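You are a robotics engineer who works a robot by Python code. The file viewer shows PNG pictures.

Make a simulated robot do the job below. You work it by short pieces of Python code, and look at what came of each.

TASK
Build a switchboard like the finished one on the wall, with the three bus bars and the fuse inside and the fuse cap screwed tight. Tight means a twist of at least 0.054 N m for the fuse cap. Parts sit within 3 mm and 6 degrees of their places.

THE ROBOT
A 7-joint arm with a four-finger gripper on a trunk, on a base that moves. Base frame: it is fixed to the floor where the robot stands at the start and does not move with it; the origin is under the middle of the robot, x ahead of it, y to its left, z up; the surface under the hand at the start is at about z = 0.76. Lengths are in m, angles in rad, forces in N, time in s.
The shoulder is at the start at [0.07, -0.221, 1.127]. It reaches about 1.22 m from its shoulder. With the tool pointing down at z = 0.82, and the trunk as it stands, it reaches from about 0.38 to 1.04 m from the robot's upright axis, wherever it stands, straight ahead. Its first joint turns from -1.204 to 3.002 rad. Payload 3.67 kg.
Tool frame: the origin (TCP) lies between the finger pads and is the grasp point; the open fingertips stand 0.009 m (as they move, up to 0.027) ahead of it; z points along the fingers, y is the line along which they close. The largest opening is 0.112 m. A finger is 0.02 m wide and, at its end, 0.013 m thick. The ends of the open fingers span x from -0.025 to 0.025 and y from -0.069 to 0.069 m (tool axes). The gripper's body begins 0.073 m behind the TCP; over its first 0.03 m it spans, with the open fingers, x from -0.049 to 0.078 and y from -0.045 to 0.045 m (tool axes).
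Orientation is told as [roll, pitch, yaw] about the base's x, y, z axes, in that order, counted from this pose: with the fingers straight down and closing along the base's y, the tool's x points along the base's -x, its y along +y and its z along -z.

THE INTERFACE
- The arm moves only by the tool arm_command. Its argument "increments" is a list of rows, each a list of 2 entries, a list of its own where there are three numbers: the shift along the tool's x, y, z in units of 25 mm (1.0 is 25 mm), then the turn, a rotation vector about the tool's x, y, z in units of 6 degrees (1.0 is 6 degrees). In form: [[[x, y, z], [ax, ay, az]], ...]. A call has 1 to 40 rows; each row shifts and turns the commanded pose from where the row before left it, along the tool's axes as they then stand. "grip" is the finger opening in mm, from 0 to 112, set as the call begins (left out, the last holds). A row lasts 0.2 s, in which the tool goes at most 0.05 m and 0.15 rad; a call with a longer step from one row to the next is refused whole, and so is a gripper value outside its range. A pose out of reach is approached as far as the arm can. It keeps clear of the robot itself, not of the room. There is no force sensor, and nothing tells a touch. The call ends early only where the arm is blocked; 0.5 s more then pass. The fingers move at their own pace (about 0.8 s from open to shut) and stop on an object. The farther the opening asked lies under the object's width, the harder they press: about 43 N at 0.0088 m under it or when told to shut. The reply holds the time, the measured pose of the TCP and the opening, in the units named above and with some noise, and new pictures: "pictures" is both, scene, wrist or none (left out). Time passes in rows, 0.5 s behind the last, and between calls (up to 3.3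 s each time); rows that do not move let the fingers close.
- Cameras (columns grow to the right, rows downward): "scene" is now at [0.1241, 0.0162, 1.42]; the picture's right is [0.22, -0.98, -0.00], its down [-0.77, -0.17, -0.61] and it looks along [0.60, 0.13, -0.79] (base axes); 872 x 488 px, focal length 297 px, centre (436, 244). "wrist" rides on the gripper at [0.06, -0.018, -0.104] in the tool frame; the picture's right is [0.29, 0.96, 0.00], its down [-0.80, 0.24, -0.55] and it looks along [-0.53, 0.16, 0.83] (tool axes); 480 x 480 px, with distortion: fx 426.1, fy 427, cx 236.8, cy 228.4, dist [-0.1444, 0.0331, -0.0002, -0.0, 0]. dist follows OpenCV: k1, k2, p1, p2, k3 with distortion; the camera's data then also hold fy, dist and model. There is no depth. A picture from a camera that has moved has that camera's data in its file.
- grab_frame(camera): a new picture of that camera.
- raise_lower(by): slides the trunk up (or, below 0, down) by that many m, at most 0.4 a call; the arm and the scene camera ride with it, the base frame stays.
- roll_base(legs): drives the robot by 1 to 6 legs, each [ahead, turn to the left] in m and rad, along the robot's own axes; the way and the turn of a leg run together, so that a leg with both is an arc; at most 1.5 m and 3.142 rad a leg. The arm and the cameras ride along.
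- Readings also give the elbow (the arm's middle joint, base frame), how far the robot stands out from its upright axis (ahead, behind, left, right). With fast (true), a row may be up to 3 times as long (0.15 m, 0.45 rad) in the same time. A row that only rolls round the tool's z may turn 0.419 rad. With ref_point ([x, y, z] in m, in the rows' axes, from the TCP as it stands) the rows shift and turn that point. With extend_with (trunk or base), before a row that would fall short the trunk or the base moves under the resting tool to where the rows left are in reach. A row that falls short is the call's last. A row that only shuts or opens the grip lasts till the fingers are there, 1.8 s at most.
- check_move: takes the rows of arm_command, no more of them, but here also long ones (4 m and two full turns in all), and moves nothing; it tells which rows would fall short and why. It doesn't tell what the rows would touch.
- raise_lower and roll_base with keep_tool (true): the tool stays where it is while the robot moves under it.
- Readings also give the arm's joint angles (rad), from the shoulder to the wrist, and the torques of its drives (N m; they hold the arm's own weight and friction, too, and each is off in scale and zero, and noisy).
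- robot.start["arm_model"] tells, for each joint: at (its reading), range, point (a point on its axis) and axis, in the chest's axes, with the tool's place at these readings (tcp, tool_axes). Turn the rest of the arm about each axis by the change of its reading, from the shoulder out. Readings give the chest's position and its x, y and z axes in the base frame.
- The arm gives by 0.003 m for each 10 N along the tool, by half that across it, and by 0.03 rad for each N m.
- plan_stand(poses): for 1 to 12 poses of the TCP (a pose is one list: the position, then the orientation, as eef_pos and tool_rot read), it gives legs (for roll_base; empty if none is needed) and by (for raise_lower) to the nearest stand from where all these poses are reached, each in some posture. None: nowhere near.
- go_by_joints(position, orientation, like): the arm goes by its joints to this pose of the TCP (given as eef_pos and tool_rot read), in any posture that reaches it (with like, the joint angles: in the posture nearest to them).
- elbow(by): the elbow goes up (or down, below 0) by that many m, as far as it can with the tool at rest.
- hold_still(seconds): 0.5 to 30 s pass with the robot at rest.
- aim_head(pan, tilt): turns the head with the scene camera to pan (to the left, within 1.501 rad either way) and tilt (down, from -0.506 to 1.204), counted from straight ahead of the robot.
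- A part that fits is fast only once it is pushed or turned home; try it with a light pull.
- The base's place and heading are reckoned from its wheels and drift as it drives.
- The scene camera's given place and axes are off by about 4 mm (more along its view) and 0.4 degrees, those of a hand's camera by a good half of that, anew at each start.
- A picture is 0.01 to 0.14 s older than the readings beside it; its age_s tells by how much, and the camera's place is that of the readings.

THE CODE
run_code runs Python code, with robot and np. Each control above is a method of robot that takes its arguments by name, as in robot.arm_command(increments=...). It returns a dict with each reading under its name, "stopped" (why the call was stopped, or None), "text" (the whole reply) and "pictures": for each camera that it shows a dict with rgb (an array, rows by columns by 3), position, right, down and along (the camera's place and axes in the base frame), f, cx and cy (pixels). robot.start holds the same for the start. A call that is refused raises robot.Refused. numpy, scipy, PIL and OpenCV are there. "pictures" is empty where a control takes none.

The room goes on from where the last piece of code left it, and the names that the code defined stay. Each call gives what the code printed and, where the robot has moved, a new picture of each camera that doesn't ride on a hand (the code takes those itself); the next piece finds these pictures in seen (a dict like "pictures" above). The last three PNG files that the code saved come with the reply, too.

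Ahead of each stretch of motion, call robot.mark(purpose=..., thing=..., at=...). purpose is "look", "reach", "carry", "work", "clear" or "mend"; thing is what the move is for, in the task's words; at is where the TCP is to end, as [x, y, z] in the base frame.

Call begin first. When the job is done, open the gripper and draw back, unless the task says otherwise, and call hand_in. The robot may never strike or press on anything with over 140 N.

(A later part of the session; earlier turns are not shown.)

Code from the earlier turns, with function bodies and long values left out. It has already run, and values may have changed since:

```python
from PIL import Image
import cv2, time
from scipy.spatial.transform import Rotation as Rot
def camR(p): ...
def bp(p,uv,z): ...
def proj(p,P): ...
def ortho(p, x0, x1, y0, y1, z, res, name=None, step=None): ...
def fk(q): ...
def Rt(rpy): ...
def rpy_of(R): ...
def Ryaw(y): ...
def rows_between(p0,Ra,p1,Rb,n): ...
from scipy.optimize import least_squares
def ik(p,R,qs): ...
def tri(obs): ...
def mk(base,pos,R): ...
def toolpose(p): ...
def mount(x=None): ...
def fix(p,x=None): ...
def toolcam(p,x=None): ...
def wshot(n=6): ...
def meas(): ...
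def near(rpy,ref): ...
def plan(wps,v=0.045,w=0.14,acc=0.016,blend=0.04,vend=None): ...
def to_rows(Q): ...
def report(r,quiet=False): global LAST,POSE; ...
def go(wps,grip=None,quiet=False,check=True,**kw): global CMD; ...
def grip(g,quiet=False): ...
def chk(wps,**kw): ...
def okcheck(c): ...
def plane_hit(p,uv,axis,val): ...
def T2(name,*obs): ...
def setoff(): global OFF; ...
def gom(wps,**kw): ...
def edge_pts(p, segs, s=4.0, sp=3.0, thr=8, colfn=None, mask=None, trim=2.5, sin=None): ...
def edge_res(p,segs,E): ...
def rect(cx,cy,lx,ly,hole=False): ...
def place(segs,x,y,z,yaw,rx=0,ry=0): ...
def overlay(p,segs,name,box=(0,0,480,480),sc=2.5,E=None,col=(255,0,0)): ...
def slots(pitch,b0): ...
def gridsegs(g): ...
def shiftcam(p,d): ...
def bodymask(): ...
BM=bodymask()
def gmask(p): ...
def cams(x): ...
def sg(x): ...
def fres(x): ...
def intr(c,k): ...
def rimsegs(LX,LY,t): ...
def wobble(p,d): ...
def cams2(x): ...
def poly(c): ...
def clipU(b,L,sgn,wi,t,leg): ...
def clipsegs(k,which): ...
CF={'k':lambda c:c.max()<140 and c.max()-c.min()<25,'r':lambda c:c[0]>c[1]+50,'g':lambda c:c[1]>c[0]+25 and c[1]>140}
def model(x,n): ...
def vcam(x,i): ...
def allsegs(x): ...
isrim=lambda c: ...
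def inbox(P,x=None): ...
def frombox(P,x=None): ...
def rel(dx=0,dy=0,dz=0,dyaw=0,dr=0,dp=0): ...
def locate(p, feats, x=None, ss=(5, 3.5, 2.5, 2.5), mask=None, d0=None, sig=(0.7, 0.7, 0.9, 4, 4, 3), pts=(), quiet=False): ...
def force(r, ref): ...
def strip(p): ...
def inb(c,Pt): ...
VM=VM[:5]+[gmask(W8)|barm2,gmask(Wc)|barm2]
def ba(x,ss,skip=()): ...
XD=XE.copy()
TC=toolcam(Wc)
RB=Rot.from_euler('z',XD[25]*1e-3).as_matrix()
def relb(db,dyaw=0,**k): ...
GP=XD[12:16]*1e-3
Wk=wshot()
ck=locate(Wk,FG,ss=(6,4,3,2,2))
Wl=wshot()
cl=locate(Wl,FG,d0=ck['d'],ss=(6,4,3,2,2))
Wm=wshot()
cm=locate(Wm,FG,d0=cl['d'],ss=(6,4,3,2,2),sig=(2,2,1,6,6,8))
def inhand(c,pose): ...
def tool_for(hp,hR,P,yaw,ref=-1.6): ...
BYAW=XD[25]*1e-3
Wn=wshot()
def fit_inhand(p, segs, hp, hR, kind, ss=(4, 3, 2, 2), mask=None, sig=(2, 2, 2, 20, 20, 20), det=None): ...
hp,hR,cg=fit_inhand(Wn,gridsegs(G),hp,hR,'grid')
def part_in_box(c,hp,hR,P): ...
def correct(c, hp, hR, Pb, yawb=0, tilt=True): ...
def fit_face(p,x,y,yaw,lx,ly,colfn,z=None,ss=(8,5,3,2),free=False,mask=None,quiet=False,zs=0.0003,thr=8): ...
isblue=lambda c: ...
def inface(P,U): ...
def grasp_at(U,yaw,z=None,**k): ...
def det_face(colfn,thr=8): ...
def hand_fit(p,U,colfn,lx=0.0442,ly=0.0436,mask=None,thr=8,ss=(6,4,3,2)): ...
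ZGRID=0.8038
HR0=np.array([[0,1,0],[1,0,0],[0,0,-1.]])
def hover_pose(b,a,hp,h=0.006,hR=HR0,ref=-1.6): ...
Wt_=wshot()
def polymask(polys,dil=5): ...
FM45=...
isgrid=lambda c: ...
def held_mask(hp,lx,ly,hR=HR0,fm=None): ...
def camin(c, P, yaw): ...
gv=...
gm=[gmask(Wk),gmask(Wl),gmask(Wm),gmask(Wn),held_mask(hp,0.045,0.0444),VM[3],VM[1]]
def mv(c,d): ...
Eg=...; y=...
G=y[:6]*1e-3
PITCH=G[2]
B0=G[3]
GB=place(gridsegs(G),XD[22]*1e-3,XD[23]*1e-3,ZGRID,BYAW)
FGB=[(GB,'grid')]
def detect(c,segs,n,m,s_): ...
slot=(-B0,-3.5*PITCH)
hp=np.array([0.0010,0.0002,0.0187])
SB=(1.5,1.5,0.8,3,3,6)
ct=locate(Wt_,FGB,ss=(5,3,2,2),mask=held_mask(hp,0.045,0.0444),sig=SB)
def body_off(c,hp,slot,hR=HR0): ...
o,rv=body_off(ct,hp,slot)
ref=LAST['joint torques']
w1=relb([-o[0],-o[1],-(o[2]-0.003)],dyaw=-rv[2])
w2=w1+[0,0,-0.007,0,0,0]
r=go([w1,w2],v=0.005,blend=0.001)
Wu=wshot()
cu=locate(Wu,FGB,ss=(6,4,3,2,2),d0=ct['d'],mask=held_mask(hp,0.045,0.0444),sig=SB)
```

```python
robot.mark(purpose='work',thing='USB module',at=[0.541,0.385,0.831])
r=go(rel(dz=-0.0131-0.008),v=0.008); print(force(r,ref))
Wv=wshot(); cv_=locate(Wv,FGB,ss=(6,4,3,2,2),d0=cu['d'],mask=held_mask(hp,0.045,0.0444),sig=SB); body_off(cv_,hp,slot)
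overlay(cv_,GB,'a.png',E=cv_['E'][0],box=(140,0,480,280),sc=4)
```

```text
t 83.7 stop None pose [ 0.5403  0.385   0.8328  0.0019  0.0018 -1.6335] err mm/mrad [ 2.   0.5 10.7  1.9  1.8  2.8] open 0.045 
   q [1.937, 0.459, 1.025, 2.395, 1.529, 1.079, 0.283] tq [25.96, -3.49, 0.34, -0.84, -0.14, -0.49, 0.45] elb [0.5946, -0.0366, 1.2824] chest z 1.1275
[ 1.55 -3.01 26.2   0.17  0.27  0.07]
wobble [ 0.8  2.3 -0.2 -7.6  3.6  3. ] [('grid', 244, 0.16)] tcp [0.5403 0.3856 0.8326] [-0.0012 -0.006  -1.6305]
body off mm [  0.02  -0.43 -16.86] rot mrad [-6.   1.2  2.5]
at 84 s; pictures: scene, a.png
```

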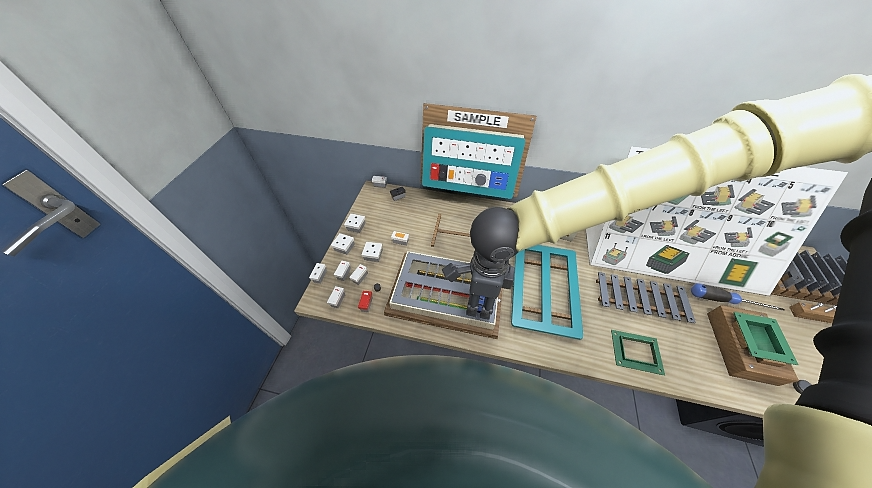

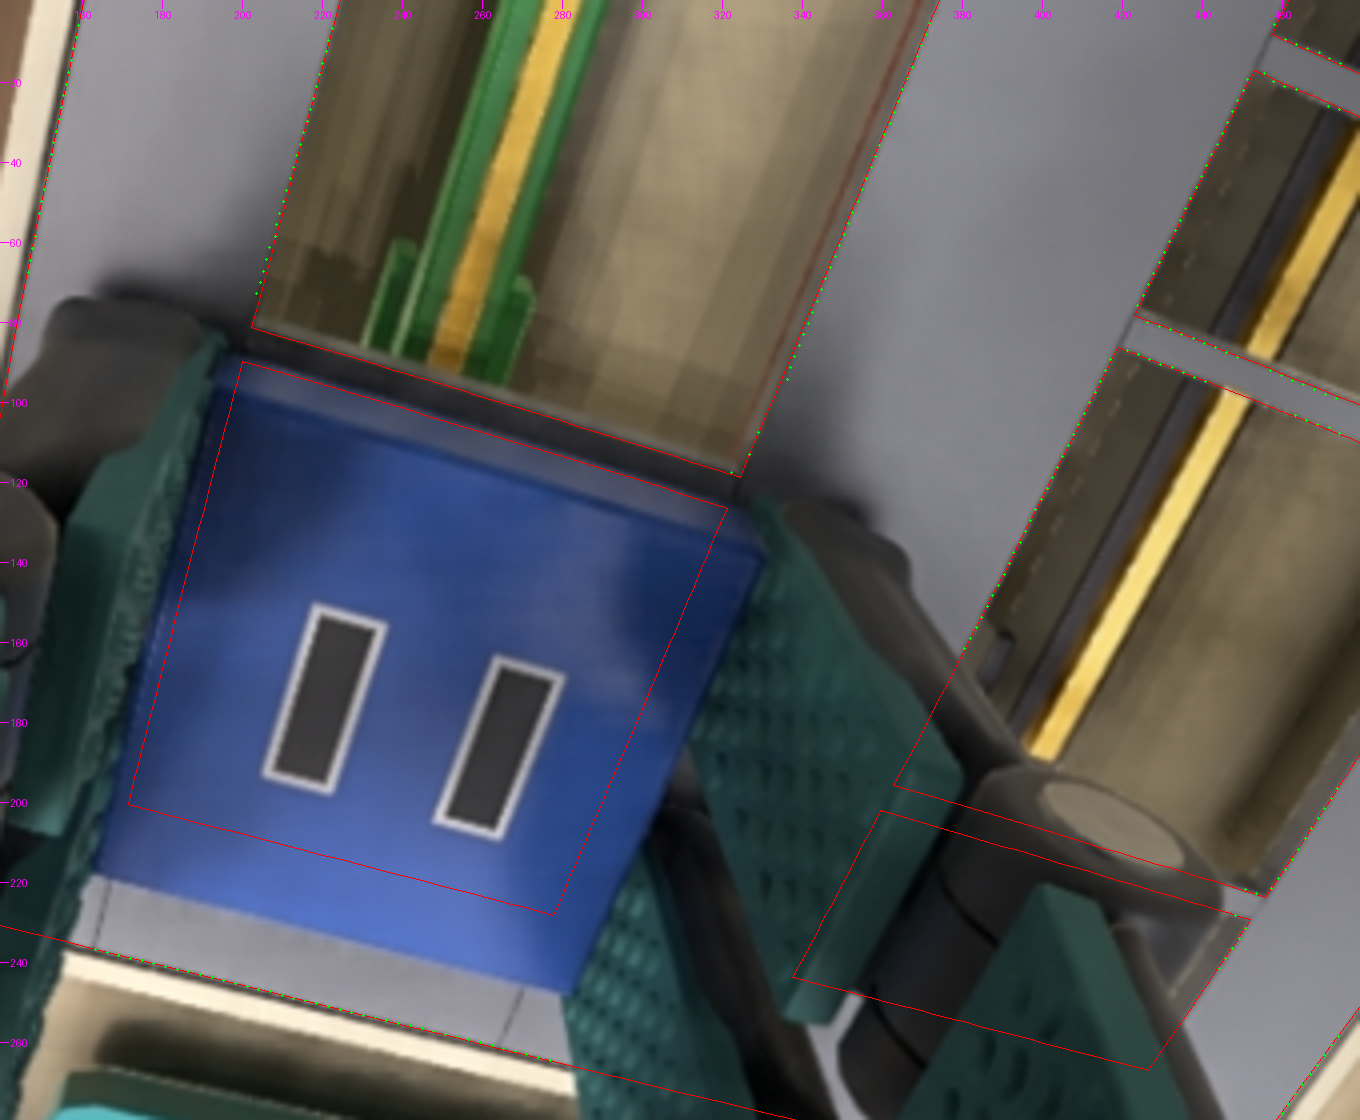

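```python
r=go(rel(dz=0.0118),v=0.012); print(force(r,ref))
Ww=wshot(4)
def shiftpx(a,b,box):
    A_=cv2.cvtColor(a['rgb'],cv2.COLOR_RGB2GRAY)[box[1]:box[3],box[0]:box[2]].astype(np.float32); B_=cv2.cvtColor(b['rgb'],cv2.COLOR_RGB2GRAY)[box[1]:box[3],box[0]:box[2]].astype(np.float32)
    M=np.eye(2,3,dtype=np.float32)
    try: cv2.findTransformECC(A_,B_,M,cv2.MOTION_TRANSLATION,(3,100,1e-5),None,3)
    except Exception as e: return None
    return M[:,2].round(2)
print('grid shift px',shiftpx(Wv,Ww,(400,0,480,120)),shiftpx(Wv,Ww,(175,240,270,285)),'module',shiftpx(Wv,Ww,(195,140,295,215)))
print(plane_hit(TC,[[193.5,87.5],[327,128.5]],0,hp[0]+0.0222))
```

```text
t 84.4 stop None pose [ 0.5405  0.3856  0.8346 -0.0043  0.001  -1.6321] err mm/mrad [ 2.2  1.1  0.6 -4.3  1.   4.1] open 0.045 
   q [1.932, 0.466, 1.037, 2.395, 1.538, 1.089, 0.276] tq [35.65, -0.1, 8.51, -0.42, 0.05, 0.23, 0.41] elb [0.5957, -0.0385, 1.28] chest z 1.1278
[ 1.63  0.81 -0.95  0.07  0.22  0.04]
grid shift px [-2.78 -1.41] [ 4.83 -2.38] module [ 0.02 -0.01]
[[ 0.0232 -0.0225  0.0268]
 [ 0.0232  0.0219  0.0257]]
at 84 s; pictures: scene
```

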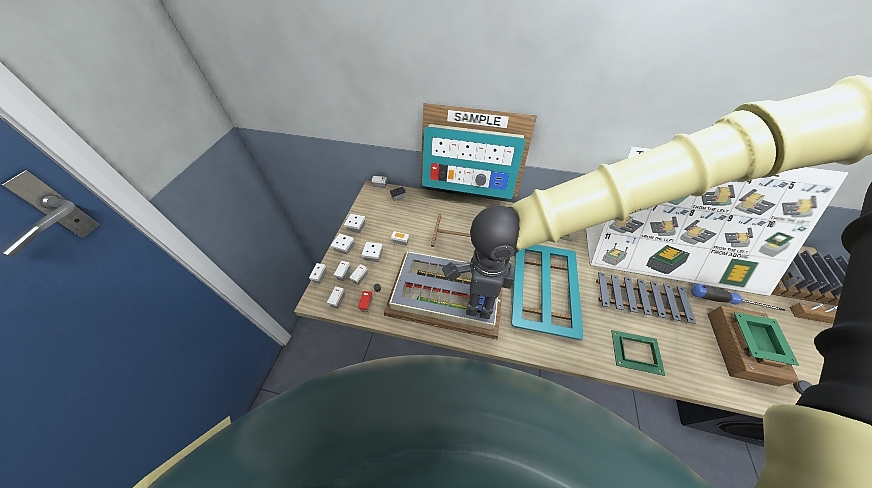

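```python
cw=locate(Ww,FGB,ss=(6,4,3,2,2),d0=cv_['d'],mask=held_mask(hp,0.045,0.0444),sig=SB); body_off(cw,hp,slot)
def bright(p,box,sc,g=0.55):
    a=np.array(Image.fromarray(p['rgb']).crop(box).resize((int((box[2]-box[0])*sc),int((box[3]-box[1])*sc)),Image.BICUBIC)).astype(float)/255
    return (np.clip(a*1.6,0,1)**g*255).astype(np.uint8)
Image.fromarray(np.vstack([bright(p,(140,55,385,150),6) for p in(Wv,Ww)])).save('a.png')
```

```text
wobble [ 0.3  1.4  0.4 -6.6  1.   1.5] [('grid', 237, 0.15)] tcp [0.5406 0.3856 0.835 ] [-0.0049 -0.0056 -1.6307]
body off mm [  0.15  -0.43 -14.5 ] rot mrad [-5.6  4.9  2.3]
at 84 s; pictures: a.png
```

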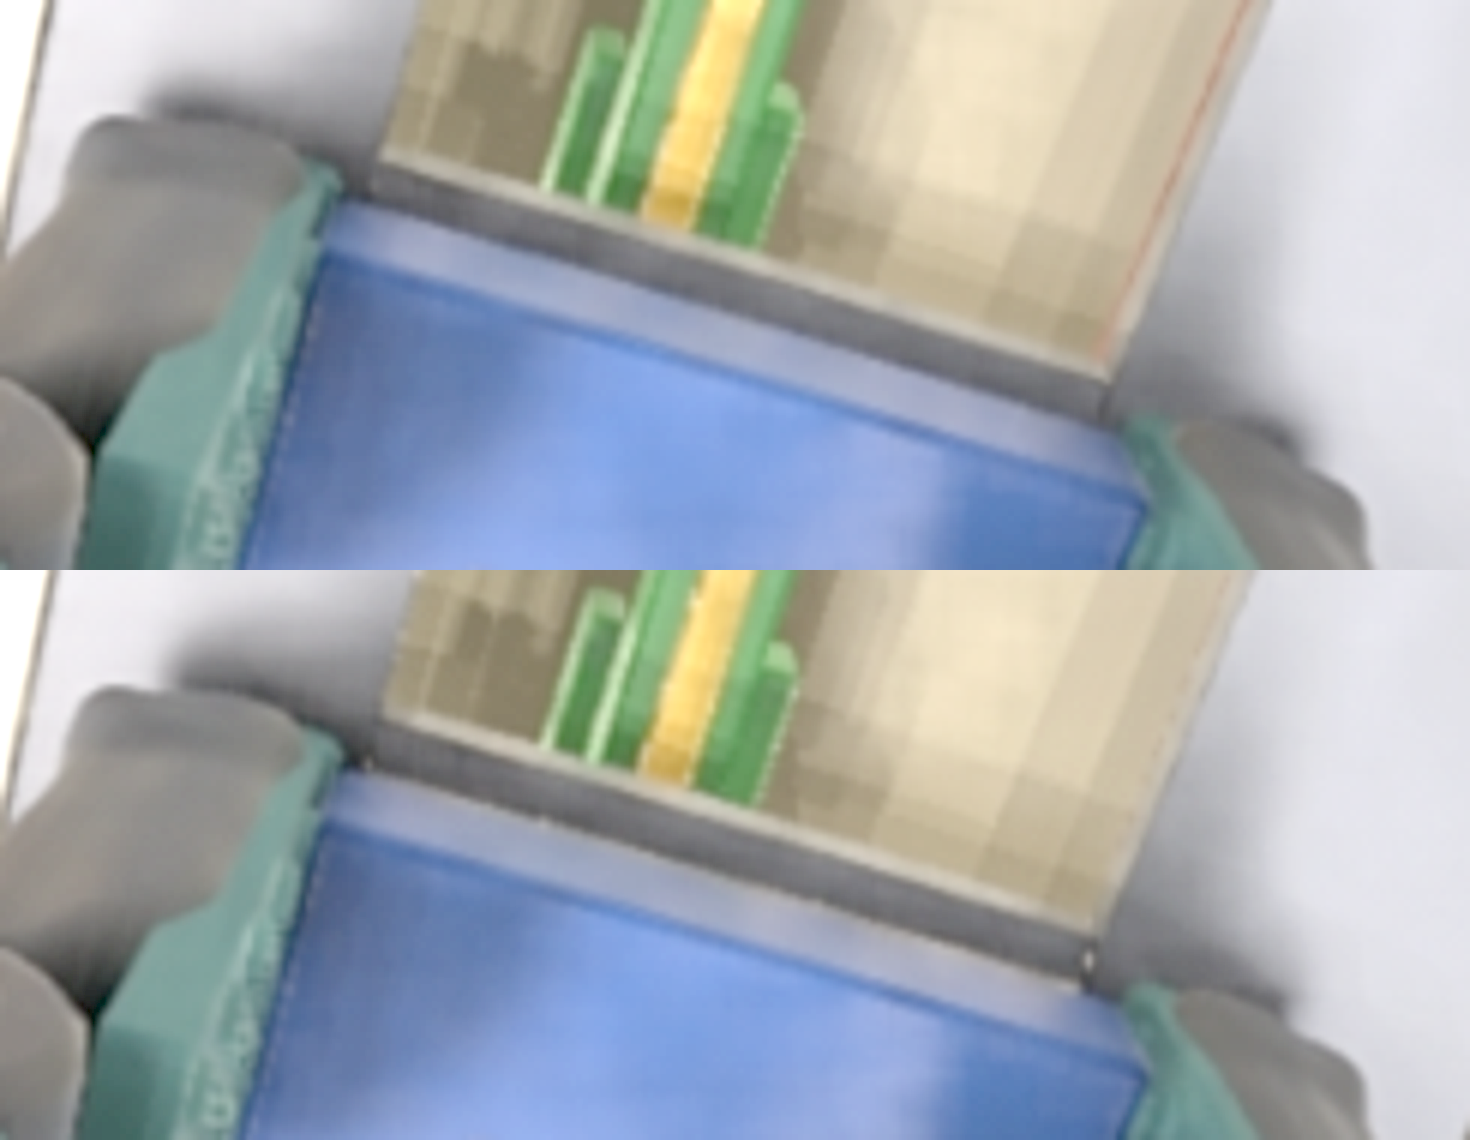

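```python
r=go(rel(dz=-0.0118-0.006),v=0.008); print(force(r,ref))
Wx=wshot(); cx_=locate(Wx,FGB,ss=(6,4,3,2,2),d0=cv_['d'],mask=held_mask(hp,0.045,0.0444),sig=SB); body_off(cx_,hp,slot)
print('grid shift px',shiftpx(Wv,Wx,(400,0,480,120)),shiftpx(Wv,Wx,(175,240,270,285)),'module',shiftpx(Wv,Wx,(195,140,295,215)))
Image.fromarray(np.vstack([bright(p,(140,55,385,150),6) for p in(Wv,Wx)])).save('a.png')
```

```text
t 85.2 stop None pose [ 0.5397  0.3858  0.8323 -0.0013  0.0034 -1.6334] err mm/mrad [ 1.4  1.4 16.1 -1.3  3.4  2.9] open 0.045 
   q [1.929, 0.463, 1.03, 2.393, 1.524, 1.086, 0.281] tq [18.82, -5.17, -4.25, -1.17, -0.11, -0.95, 0.37] elb [0.5983, -0.0388, 1.2783] chest z 1.1289
[ 1.37 -5.62 42.85  0.28  0.08  0.  ]
wobble [ 0.8  1.8  0.3 -9.1  0.3  2.3] [('grid', 245, 0.17)] tcp [0.5404 0.3856 0.8326] [-0.001  -0.0058 -1.6311]
body off mm [  0.19  -0.44 -16.88] rot mrad [-5.8  1.   1.9]
grid shift px [-0.38 -0.29] [-0.19  0.05] module [ 0. -0.]
at 85 s; pictures: scene, a.png
```

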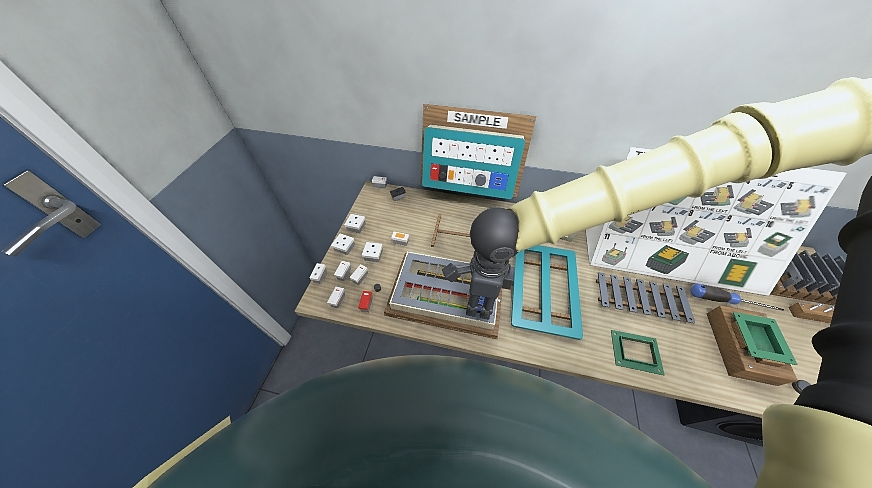

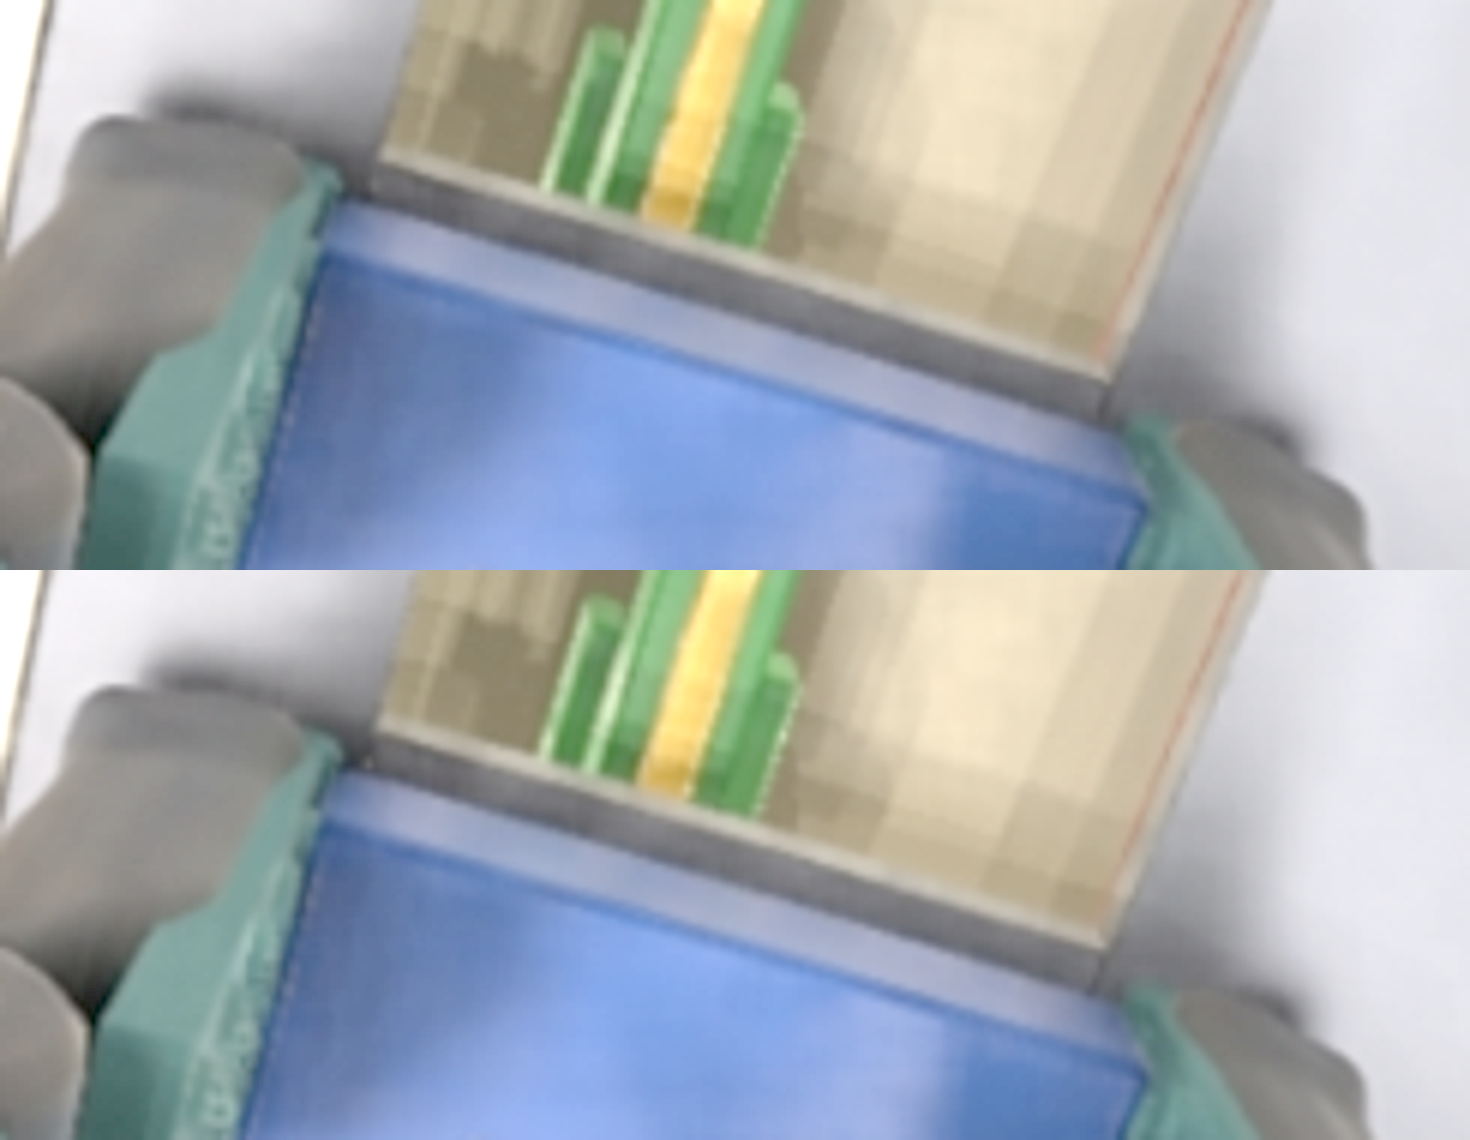

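```python
r=go(rel(dz=0.0178),v=0.012); print(force(r,ref))
Wy=wshot(4)
print('grid shift px',shiftpx(Wx,Wy,(400,0,480,120)),shiftpx(Wx,Wy,(175,240,270,285)),'module',shiftpx(Wx,Wy,(195,140,295,215)))
cy_=locate(Wy,FGB,ss=(6,4,3,2,2),d0=cx_['d'],mask=held_mask(hp,0.045,0.0444),sig=SB); body_off(cy_,hp,slot)
```

```text
t 86.2 stop None pose [ 0.5402  0.3848  0.8363 -0.0038  0.0026 -1.6324] err mm/mrad [ 1.9  0.3  2.3 -3.8  2.6  3.9] open 0.045 
   q [1.937, 0.464, 1.033, 2.396, 1.538, 1.086, 0.278] tq [35.16, 0.1, 8.39, -1.01, -0.07, 0.35, 0.43] elb [0.5954, -0.0365, 1.2837] chest z 1.128
[0.66 0.8  0.02 0.13 0.17 0.06]
grid shift px [-2.22 -1.05] [ 4.39 -3.47] module [0.   0.01]
wobble [ 0.1  2.9 -0.7 -9.3  0.6  2.8] [('grid', 233, 0.16)] tcp [0.5402 0.3856 0.8356] [-0.0039 -0.0067 -1.6296]
body off mm [ -0.22  -0.46 -13.94] rot mrad [-6.8  3.8  3.4]
at 86 s; pictures: scene
```

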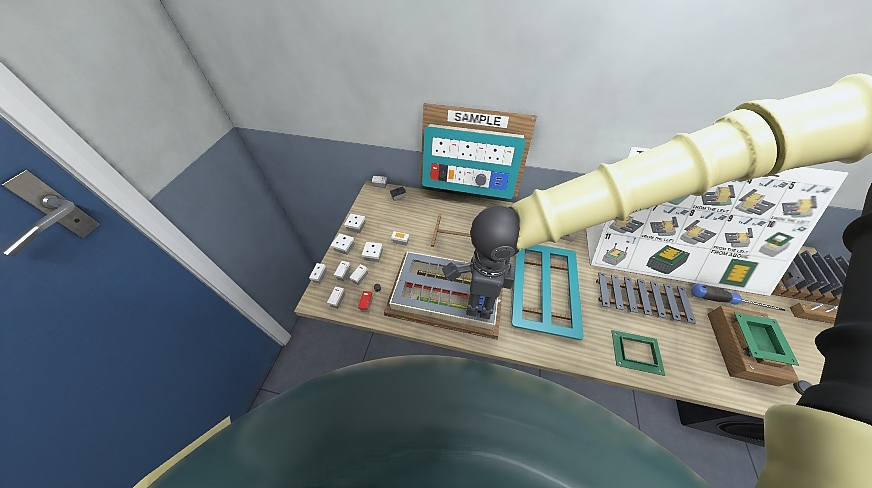

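```python
r=go(rel(dz=-0.0035),v=0.012,quiet=True); print(force(r,ref))
grip(54)
Wz=wshot()
FM54=polymask([[(135,68),(180,78),(180,92),(152,215),(120,298),(100,290),(20,285),(45,150),(46,112),(75,102),(105,102),(128,85)],[(342,127),(368,130),(386,145),(388,160),(415,198),(445,200),(467,230),(457,262),(480,330),(480,480),(325,480),(325,365),(308,338),(290,250),(321,182)]])
cz=locate(Wz,FGB,ss=(6,4,3,2,2),d0=cx_['d'],mask=held_mask(hp,0.046,0.046,fm=FM54),sig=SB)
cb=camin(cz,frombox([slot[0],slot[1],ZGRID]),BYAW)
v,sgv,E=fit_face(cb,0,0,0,0.0442,0.0436,isblue,z=0.0095,zs=0.005,mask=FM54,ss=(4,3,2))
overlay(cb,sgv,'a.png',box=(130,40,380,290),sc=5,E=E)
cbx=camin(cx_,frombox([slot[0],slot[1],ZGRID]),BYAW)
for nm,c,p in(('held',cbx,Wx),('free',cb,Wz)):
    g=cv2.cvtColor(p['rgb'],cv2.COLOR_RGB2GRAY).astype(float); R_=p['rgb'][...,0].astype(float)
    cen=[]
    for (u,v_) in((221,174),(264,186)):
        w=np.clip(R_[v_-32:v_+32,u-20:u+21]-110,0,None); yy,xx=np.mgrid[v_-32:v_+32,u-20:u+21]; cen.append([(w*xx).sum()/w.sum(),(w*yy).sum()/w.sum()])
    P=bp(c,cen,0.010); print(nm,np.round(cen,2),P.ravel(),np.linalg.norm(P[0]-P[1]))
```

```text
[ 1.05  2.01  0.09 -0.17  0.23  0.05]
t 87.3 stop None pose [ 0.5406  0.3847  0.8319 -0.0027  0.0035 -1.6388] err mm/mrad [ 2.3  0.2  1.5 -2.7  3.5 -2.5] open 0.0536 
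   q [1.932, 0.463, 1.028, 2.395, 1.527, 1.082, 0.288] tq [35.76, -0.72, 8.8, -0.94, -0.2, 0.15, 0.44] elb [0.5975, -0.0364, 1.2785] chest z 1.1283
wobble [-0.7  2.7 -0.  -9.7 -0.7  0.9] [('grid', 212, 0.17)] tcp [0.5401 0.3852 0.8319] [-0.0013 -0.0062 -1.6378]
face [-0.2 -0.9  8.9 -1.9 43.6 43.9] [40 34 38 26] 0.13
held [[220.51 173.87]
 [262.44 191.24]] [-0.0072 -0.0005  0.01    0.0078 -0.0026  0.01  ] 0.015145987186224084
free [[220.74 173.36]
 [262.74 189.66]] [-0.0076 -0.0003  0.01    0.0072 -0.0021  0.01  ] 0.014895033380180047
at 87 s; pictures: scene, a.png
```

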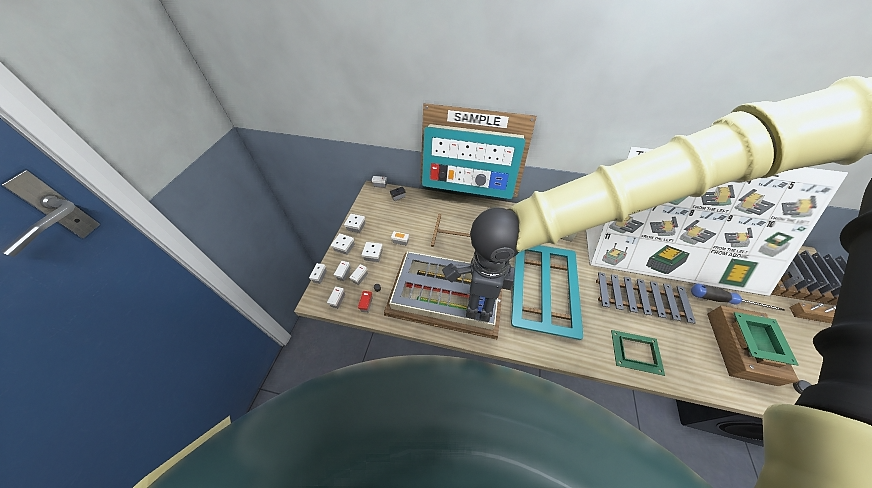

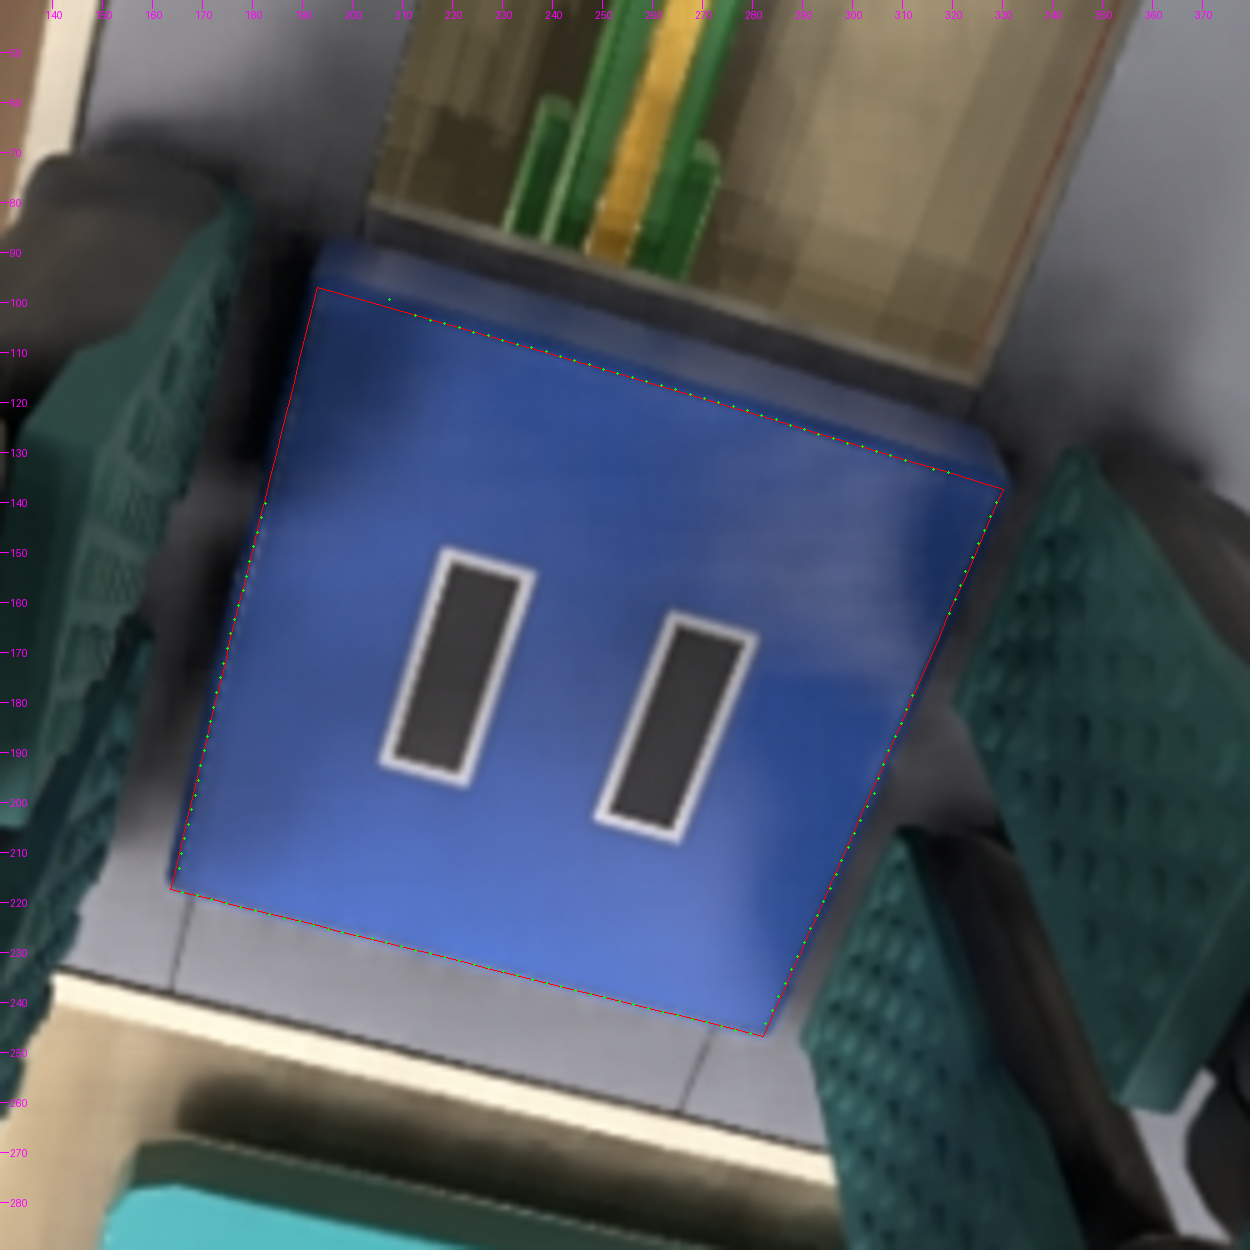

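```python
iswhite=lambda c:c.min()>110
def usbsegs(v): return place(np.concatenate([rect(s_*v[4]*1e-3,0,v[5]*1e-3,v[6]*1e-3) for s_ in(-1,1)]+[rect(s_*v[4]*1e-3,0,(v[5]-1.8)*1e-3,(v[6]-1.8)*1e-3,True) for s_ in(-1,1)]),*(v[:4]*1e-3))
cams_=[camin(c,frombox([slot[0],slot[1],ZGRID]),BYAW) for c in(cv_,cx_,cz)]
v=np.array([0,-0.8,10.2,0,7.5,6.2,15.5])
for i,c in enumerate(cams_):
    for it in range(4):
        E=edge_pts(c,usbsegs(v),s=2,sin=1.5,sp=1.5,colfn=None,thr=15)
        if i==0: o=least_squares(lambda w:np.r_[edge_res(c,usbsegs(w),E)/0.3,(w[2]-10.2)/0.001],v,loss='soft_l1'); v=o.x
        else: o=least_squares(lambda w:edge_res(c,usbsegs(np.r_[w,v[4:]]),E)/0.3,v[:4],loss='soft_l1'); v=np.r_[o.x,v[4:]]
    print(v.round(2),len(E),np.median(abs(o.fun)).round(2))
Image.fromarray(np.vstack([bright(p,(140,55,385,150),6) for p in(Wx,Wz)])).save('a.png')
Image.fromarray(np.vstack([bright(p,(135,200,305,285),8,1) for p in(Wx,Wz)])).save('b.png')
```

```text
[ 0.08 -0.85 10.2  -1.42  7.47  6.25 14.57] 219 0.29
[ 0.25 -0.87 10.15 -1.96  7.47  6.25 14.57] 219 0.27
[-0.1  -0.78  9.31 -2.99  7.47  6.25 14.57] 223 0.26
at 87 s; pictures: a.png, b.png
```

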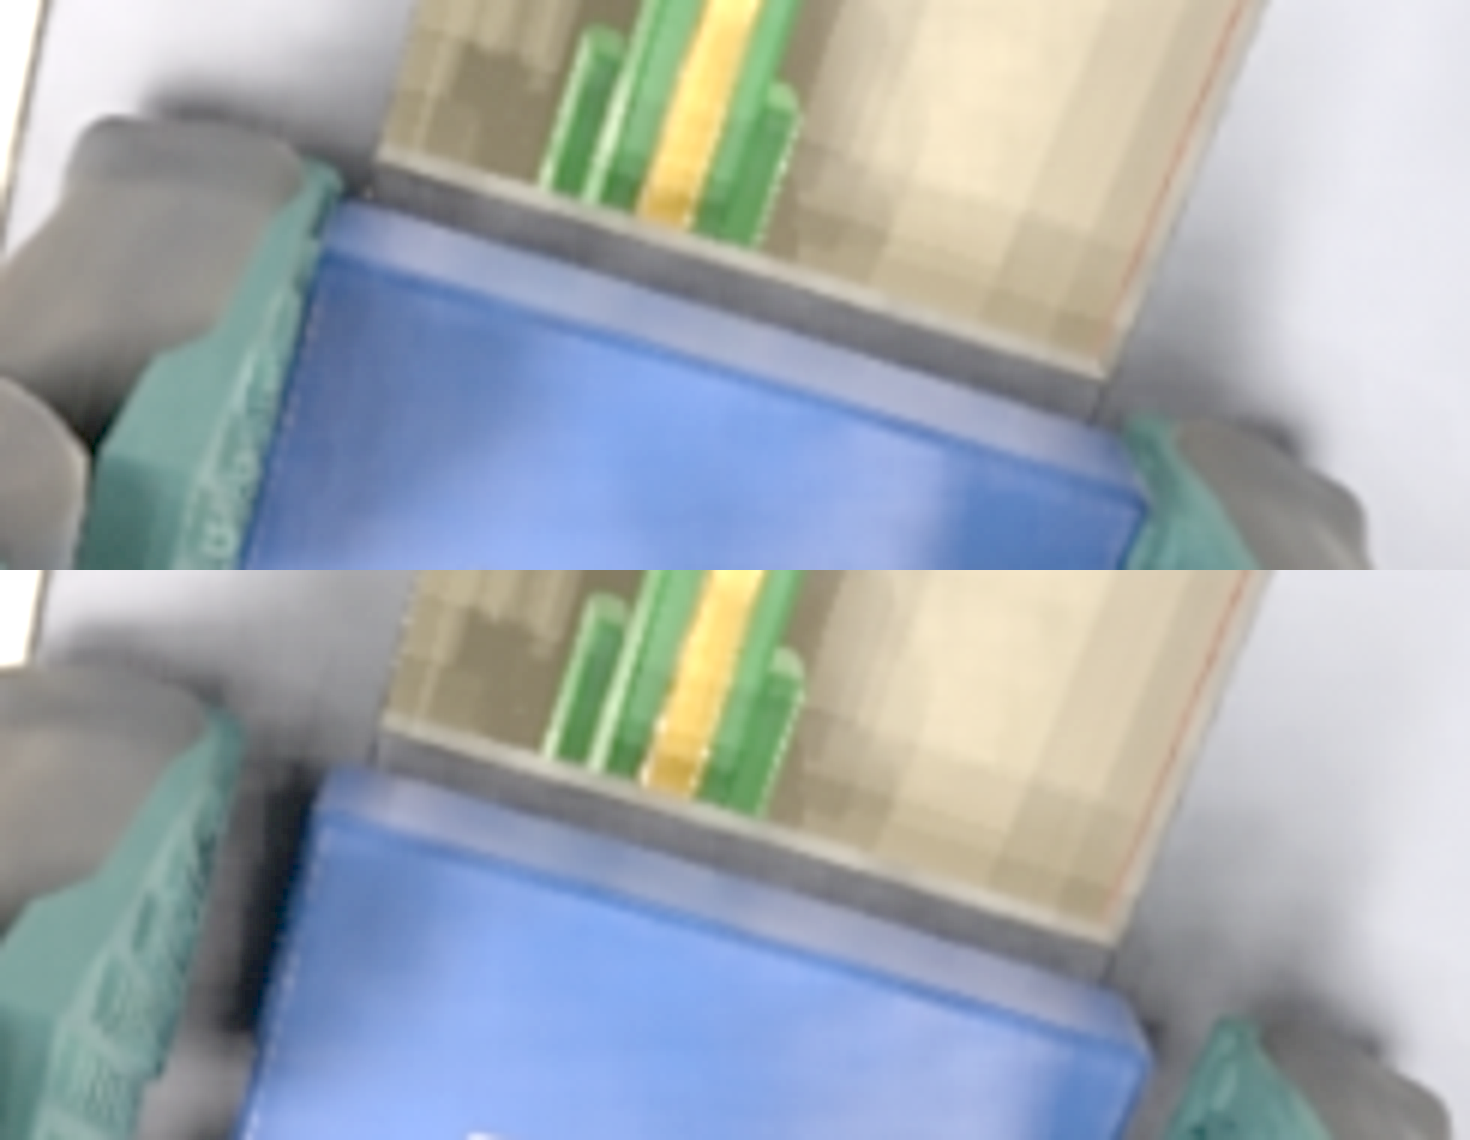

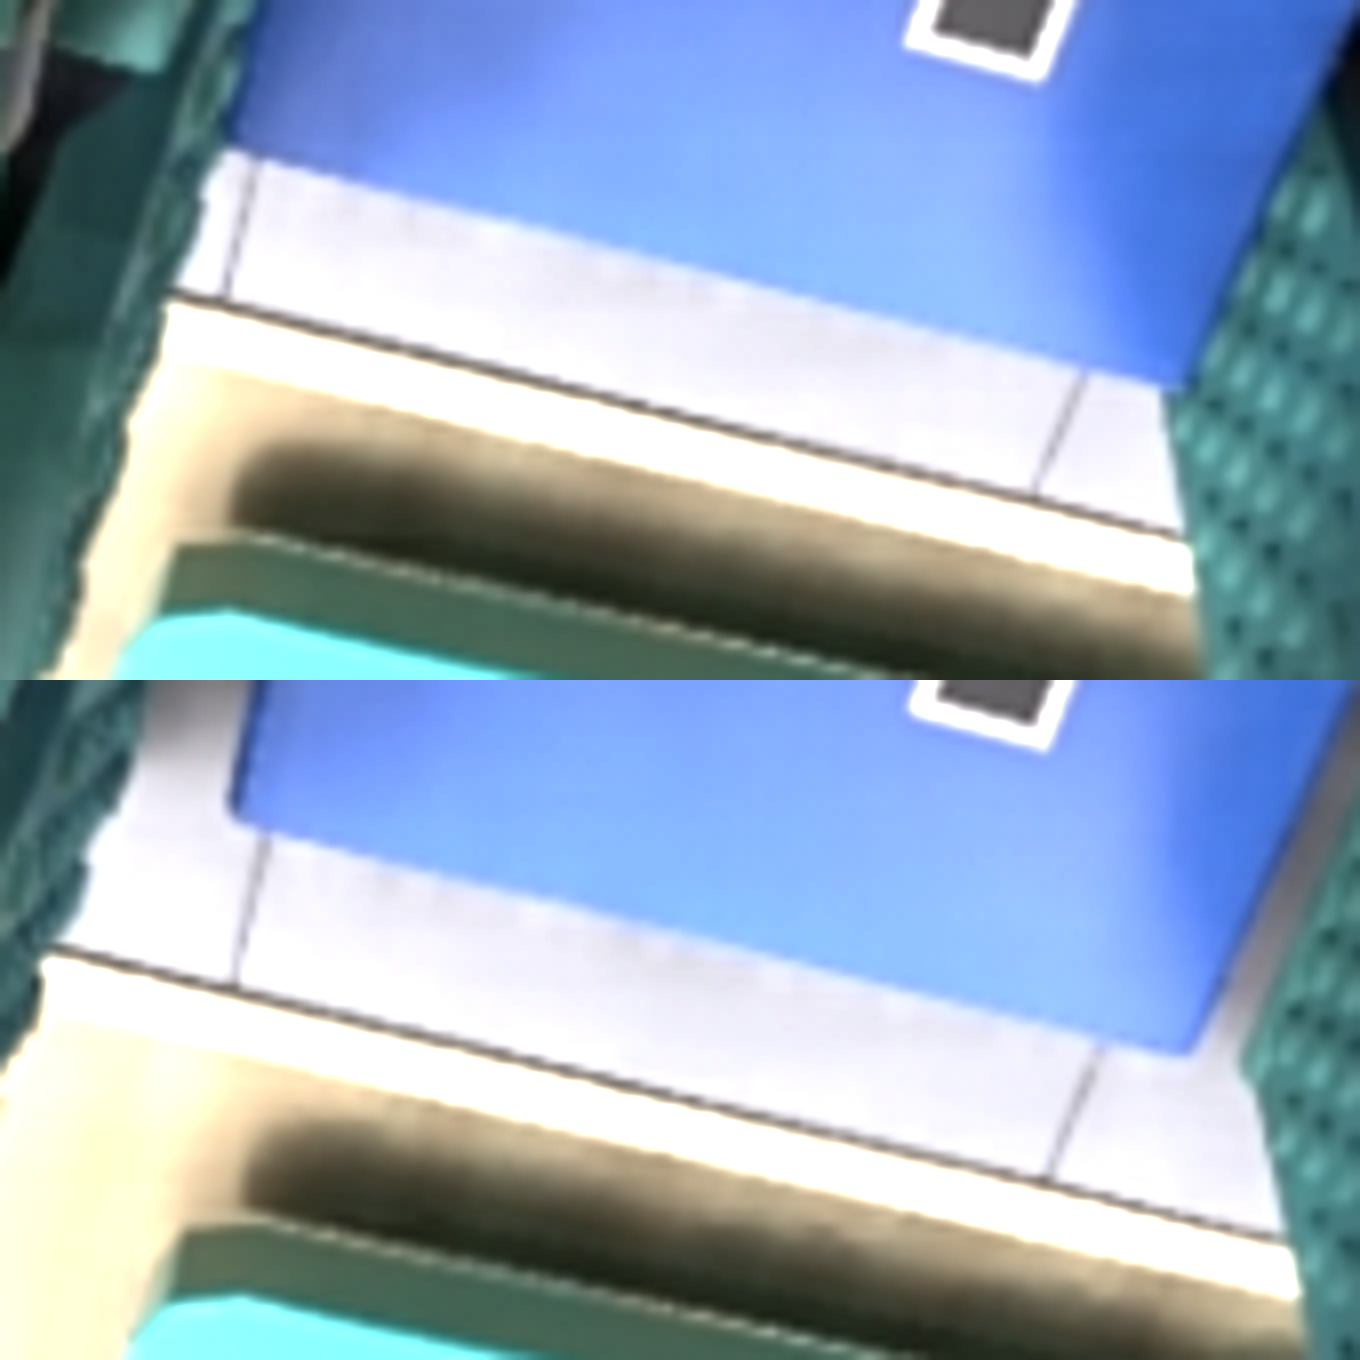

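```python
robot.mark(purpose='mend',thing='USB module',at=[0.5405,0.385,0.834])
go(rel(dz=0.0027),quiet=True); grip(0)
ref=LAST['joint torques']
r=go(rel(dz=-0.009),v=0.008); print(force(r,ref))
Wx=wshot(); hp=np.array([0.001,0.0002,0.0213])
cx_=locate(Wx,FGB,ss=(6,4,3,2,2),d0=cz['d'],mask=held_mask(hp,0.045,0.0444),sig=SB)
def usbfit(c,v):
    c=camin(c,frombox([slot[0],slot[1],ZGRID]),BYAW)
    for s_ in(3,2,2):
        E=edge_pts(c,usbsegs(v),s=s_,sin=1.5,sp=1.5,colfn=None,thr=15)
        o=least_squares(lambda w:edge_res(c,usbsegs(np.r_[w,v[4:]]),E)/0.3,v[:4],loss='soft_l1'); v=np.r_[o.x,v[4:]]
    print(v.round(2))
usbfit(cx_,np.array([-0.1,-0.78,9.31,-3,7.47,6.25,14.57]))
r=go(rel(dz=0.0115),v=0.012); print(force(r,ref))
Wy=wshot(4)
print('grid shift px',shiftpx(Wx,Wy,(400,0,480,120)),shiftpx(Wx,Wy,(175,240,270,285)),'module',shiftpx(Wx,Wy,(195,140,295,215)))
Image.fromarray(np.vstack([bright(p,(140,55,385,150),6) for p in(Wx,Wy)])).save('a.png')
```

```text
t 88.8 stop None pose [ 0.5396  0.3855  0.8347  0.0005  0.0052 -1.639 ] err mm/mrad [ 1.2  1.1  1.5  0.5  5.2 -2.7] open 0.045 
   q [1.937, 0.464, 1.031, 2.398, 1.532, 1.082, 0.286] tq [33.73, -0.6, 7.72, 0.58, 0.67, 0.36, 0.35] elb [0.5927, -0.0374, 1.2818] chest z 1.1282
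t 89.4 stop None pose [ 0.5396  0.3855  0.8345  0.0013  0.0053 -1.6389] err mm/mrad [ 1.2  1.  10.3  1.3  5.3 -2.6] open 0.045 
   q [1.937, 0.463, 1.03, 2.395, 1.531, 1.08, 0.286] tq [24.34, -3.46, 0.25, -1.5, -0.25, -0.5, 0.33] elb [0.5974, -0.0399, 1.2844] chest z 1.1287
[-3.   -4.87 27.76 -0.    0.14 -0.02]
wobble [ 1.7  2.1  0.5 -7.8  3.6  2.8] [('grid', 244, 0.17)] tcp [0.5405 0.3858 0.835 ] [-0.0018 -0.0027 -1.6361]
[ 0.25 -0.58  9.19  5.07  7.47  6.25 14.57]
t 90.2 stop None pose [ 0.5399  0.3858  0.8362 -0.0006  0.0016 -1.6385] err mm/mrad [ 1.6  1.3  0.5 -0.6  1.6 -2.3] open 0.045 
   q [1.943, 0.464, 1.031, 2.396, 1.539, 1.08, 0.283] tq [35.15, -0.36, 9.06, -1.26, -0.08, 0.09, 0.43] elb [0.5931, -0.035, 1.2881] chest z 1.1284
[-2.82 -1.8  -1.14 -0.04  0.16  0.07]
grid shift px [-1.66 -0.69] [ 0.81 -2.79] module [-0.    0.01]
at 90 s; pictures: scene, a.png
```

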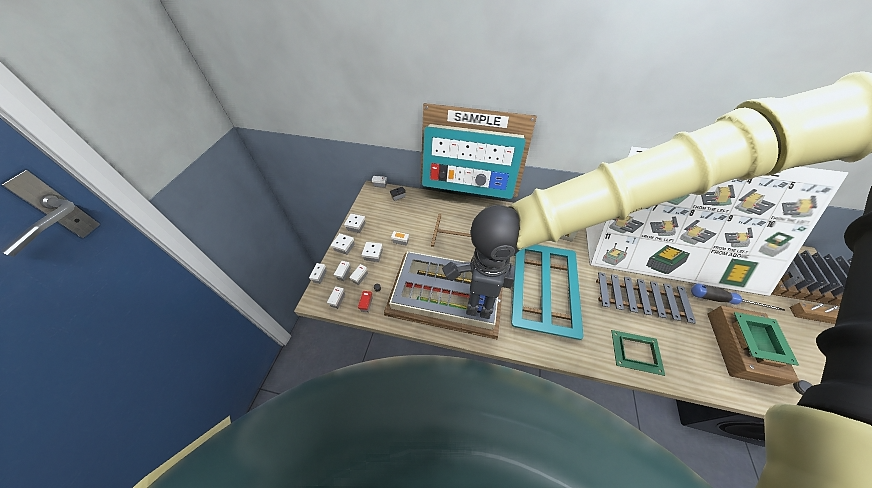

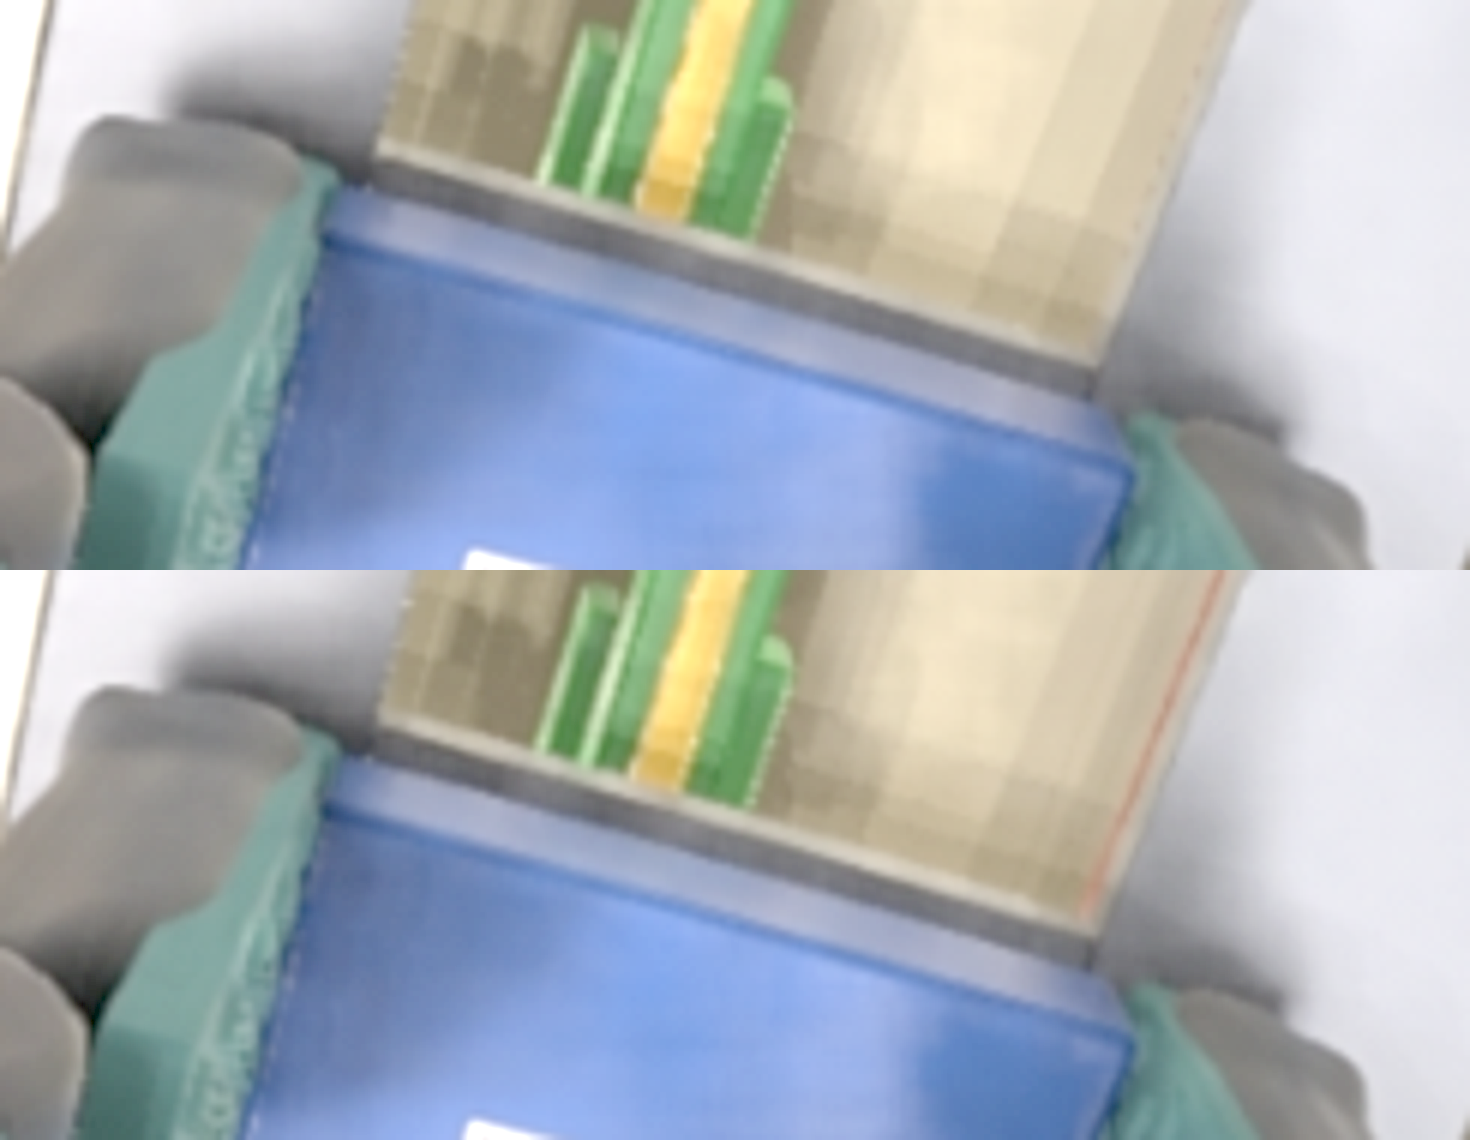

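```python
r=go(rel(dz=-0.0115-0.008),v=0.008); print(force(r,ref))
Wx2=wshot()
print('vs first press: grid',shiftpx(Wx,Wx2,(400,0,480,120)),shiftpx(Wx,Wx2,(175,240,270,285)),'module',shiftpx(Wx,Wx2,(195,140,295,215)))
cx2=locate(Wx2,FGB,ss=(6,4,3,2,2),d0=cx_['d'],mask=held_mask(hp,0.045,0.0444),sig=SB)
usbfit(cx2,np.array([-0.1,-0.78,9.31,-3,7.47,6.25,14.57]))
r=go(rel(dz=0.0195),v=0.012); print(force(r,ref))
Wy=wshot(4)
print('grid shift px',shiftpx(Wx2,Wy,(400,0,480,120)),shiftpx(Wx2,Wy,(175,240,270,285)),'module',shiftpx(Wx2,Wy,(195,140,295,215)))
cy_=locate(Wy,FGB,ss=(6,4,3,2,2),d0=cx_['d'],mask=held_mask(hp,0.045,0.0444),sig=SB)
usbfit(cy_,np.array([-0.1,-0.78,10.,-3,7.47,6.25,14.57]))
```

```text
t 91.0 stop None pose [ 0.5398  0.3859  0.8346  0.0078  0.0059 -1.6351] err mm/mrad [ 1.4  1.4 18.4  7.8  5.9  1.2] open 0.045 
   q [1.932, 0.464, 1.03, 2.396, 1.518, 1.082, 0.29] tq [16.32, -5.73, -5.57, 0.35, 0.68, -1.04, 0.33] elb [0.5986, -0.0381, 1.2803] chest z 1.1289
[ 0.52 -6.52 45.19  0.03 -0.13 -0.01]
vs first press: grid [-0.88 -0.32] [-0.36 -0.4 ] module [0.31 0.29]
wobble [ 1.5  1.7  0.2 -8.7  4.2  1.3] [('grid', 210, 0.22)] tcp [0.5404 0.3857 0.8348] [ 0.0042 -0.0031 -1.6339]
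[ 0.48 -1.66  7.03  2.32  7.47  6.25 14.57]
t 91.8 stop None pose [ 0.5399  0.3846  0.8364 -0.0034  0.0039 -1.635 ] err mm/mrad [ 1.6  0.1  0.7 -3.4  3.9  1.3] open 0.045 
   q [1.941, 0.466, 1.031, 2.396, 1.538, 1.082, 0.279] tq [35.49, 0.12, 9.01, -1.0, -0.06, 0.21, 0.46] elb [0.595, -0.0403, 1.2842] chest z 1.1281
[-2.5  -0.7  -1.97 -0.16  0.24  0.1 ]
grid shift px [-0.94 -0.34] [ 0.44 -2.52] module [-0.18 -0.01]
wobble [-1.1  1.8 -1.6 -3.8 -7.1  0.6] [('grid', 240, 0.17)] tcp [0.5404 0.3856 0.8348] [ 0.0039  0.0006 -1.6344]
[ 0.33 -0.7   9.17  5.21  7.47  6.25 14.57]
at 92 s; pictures: scene
```

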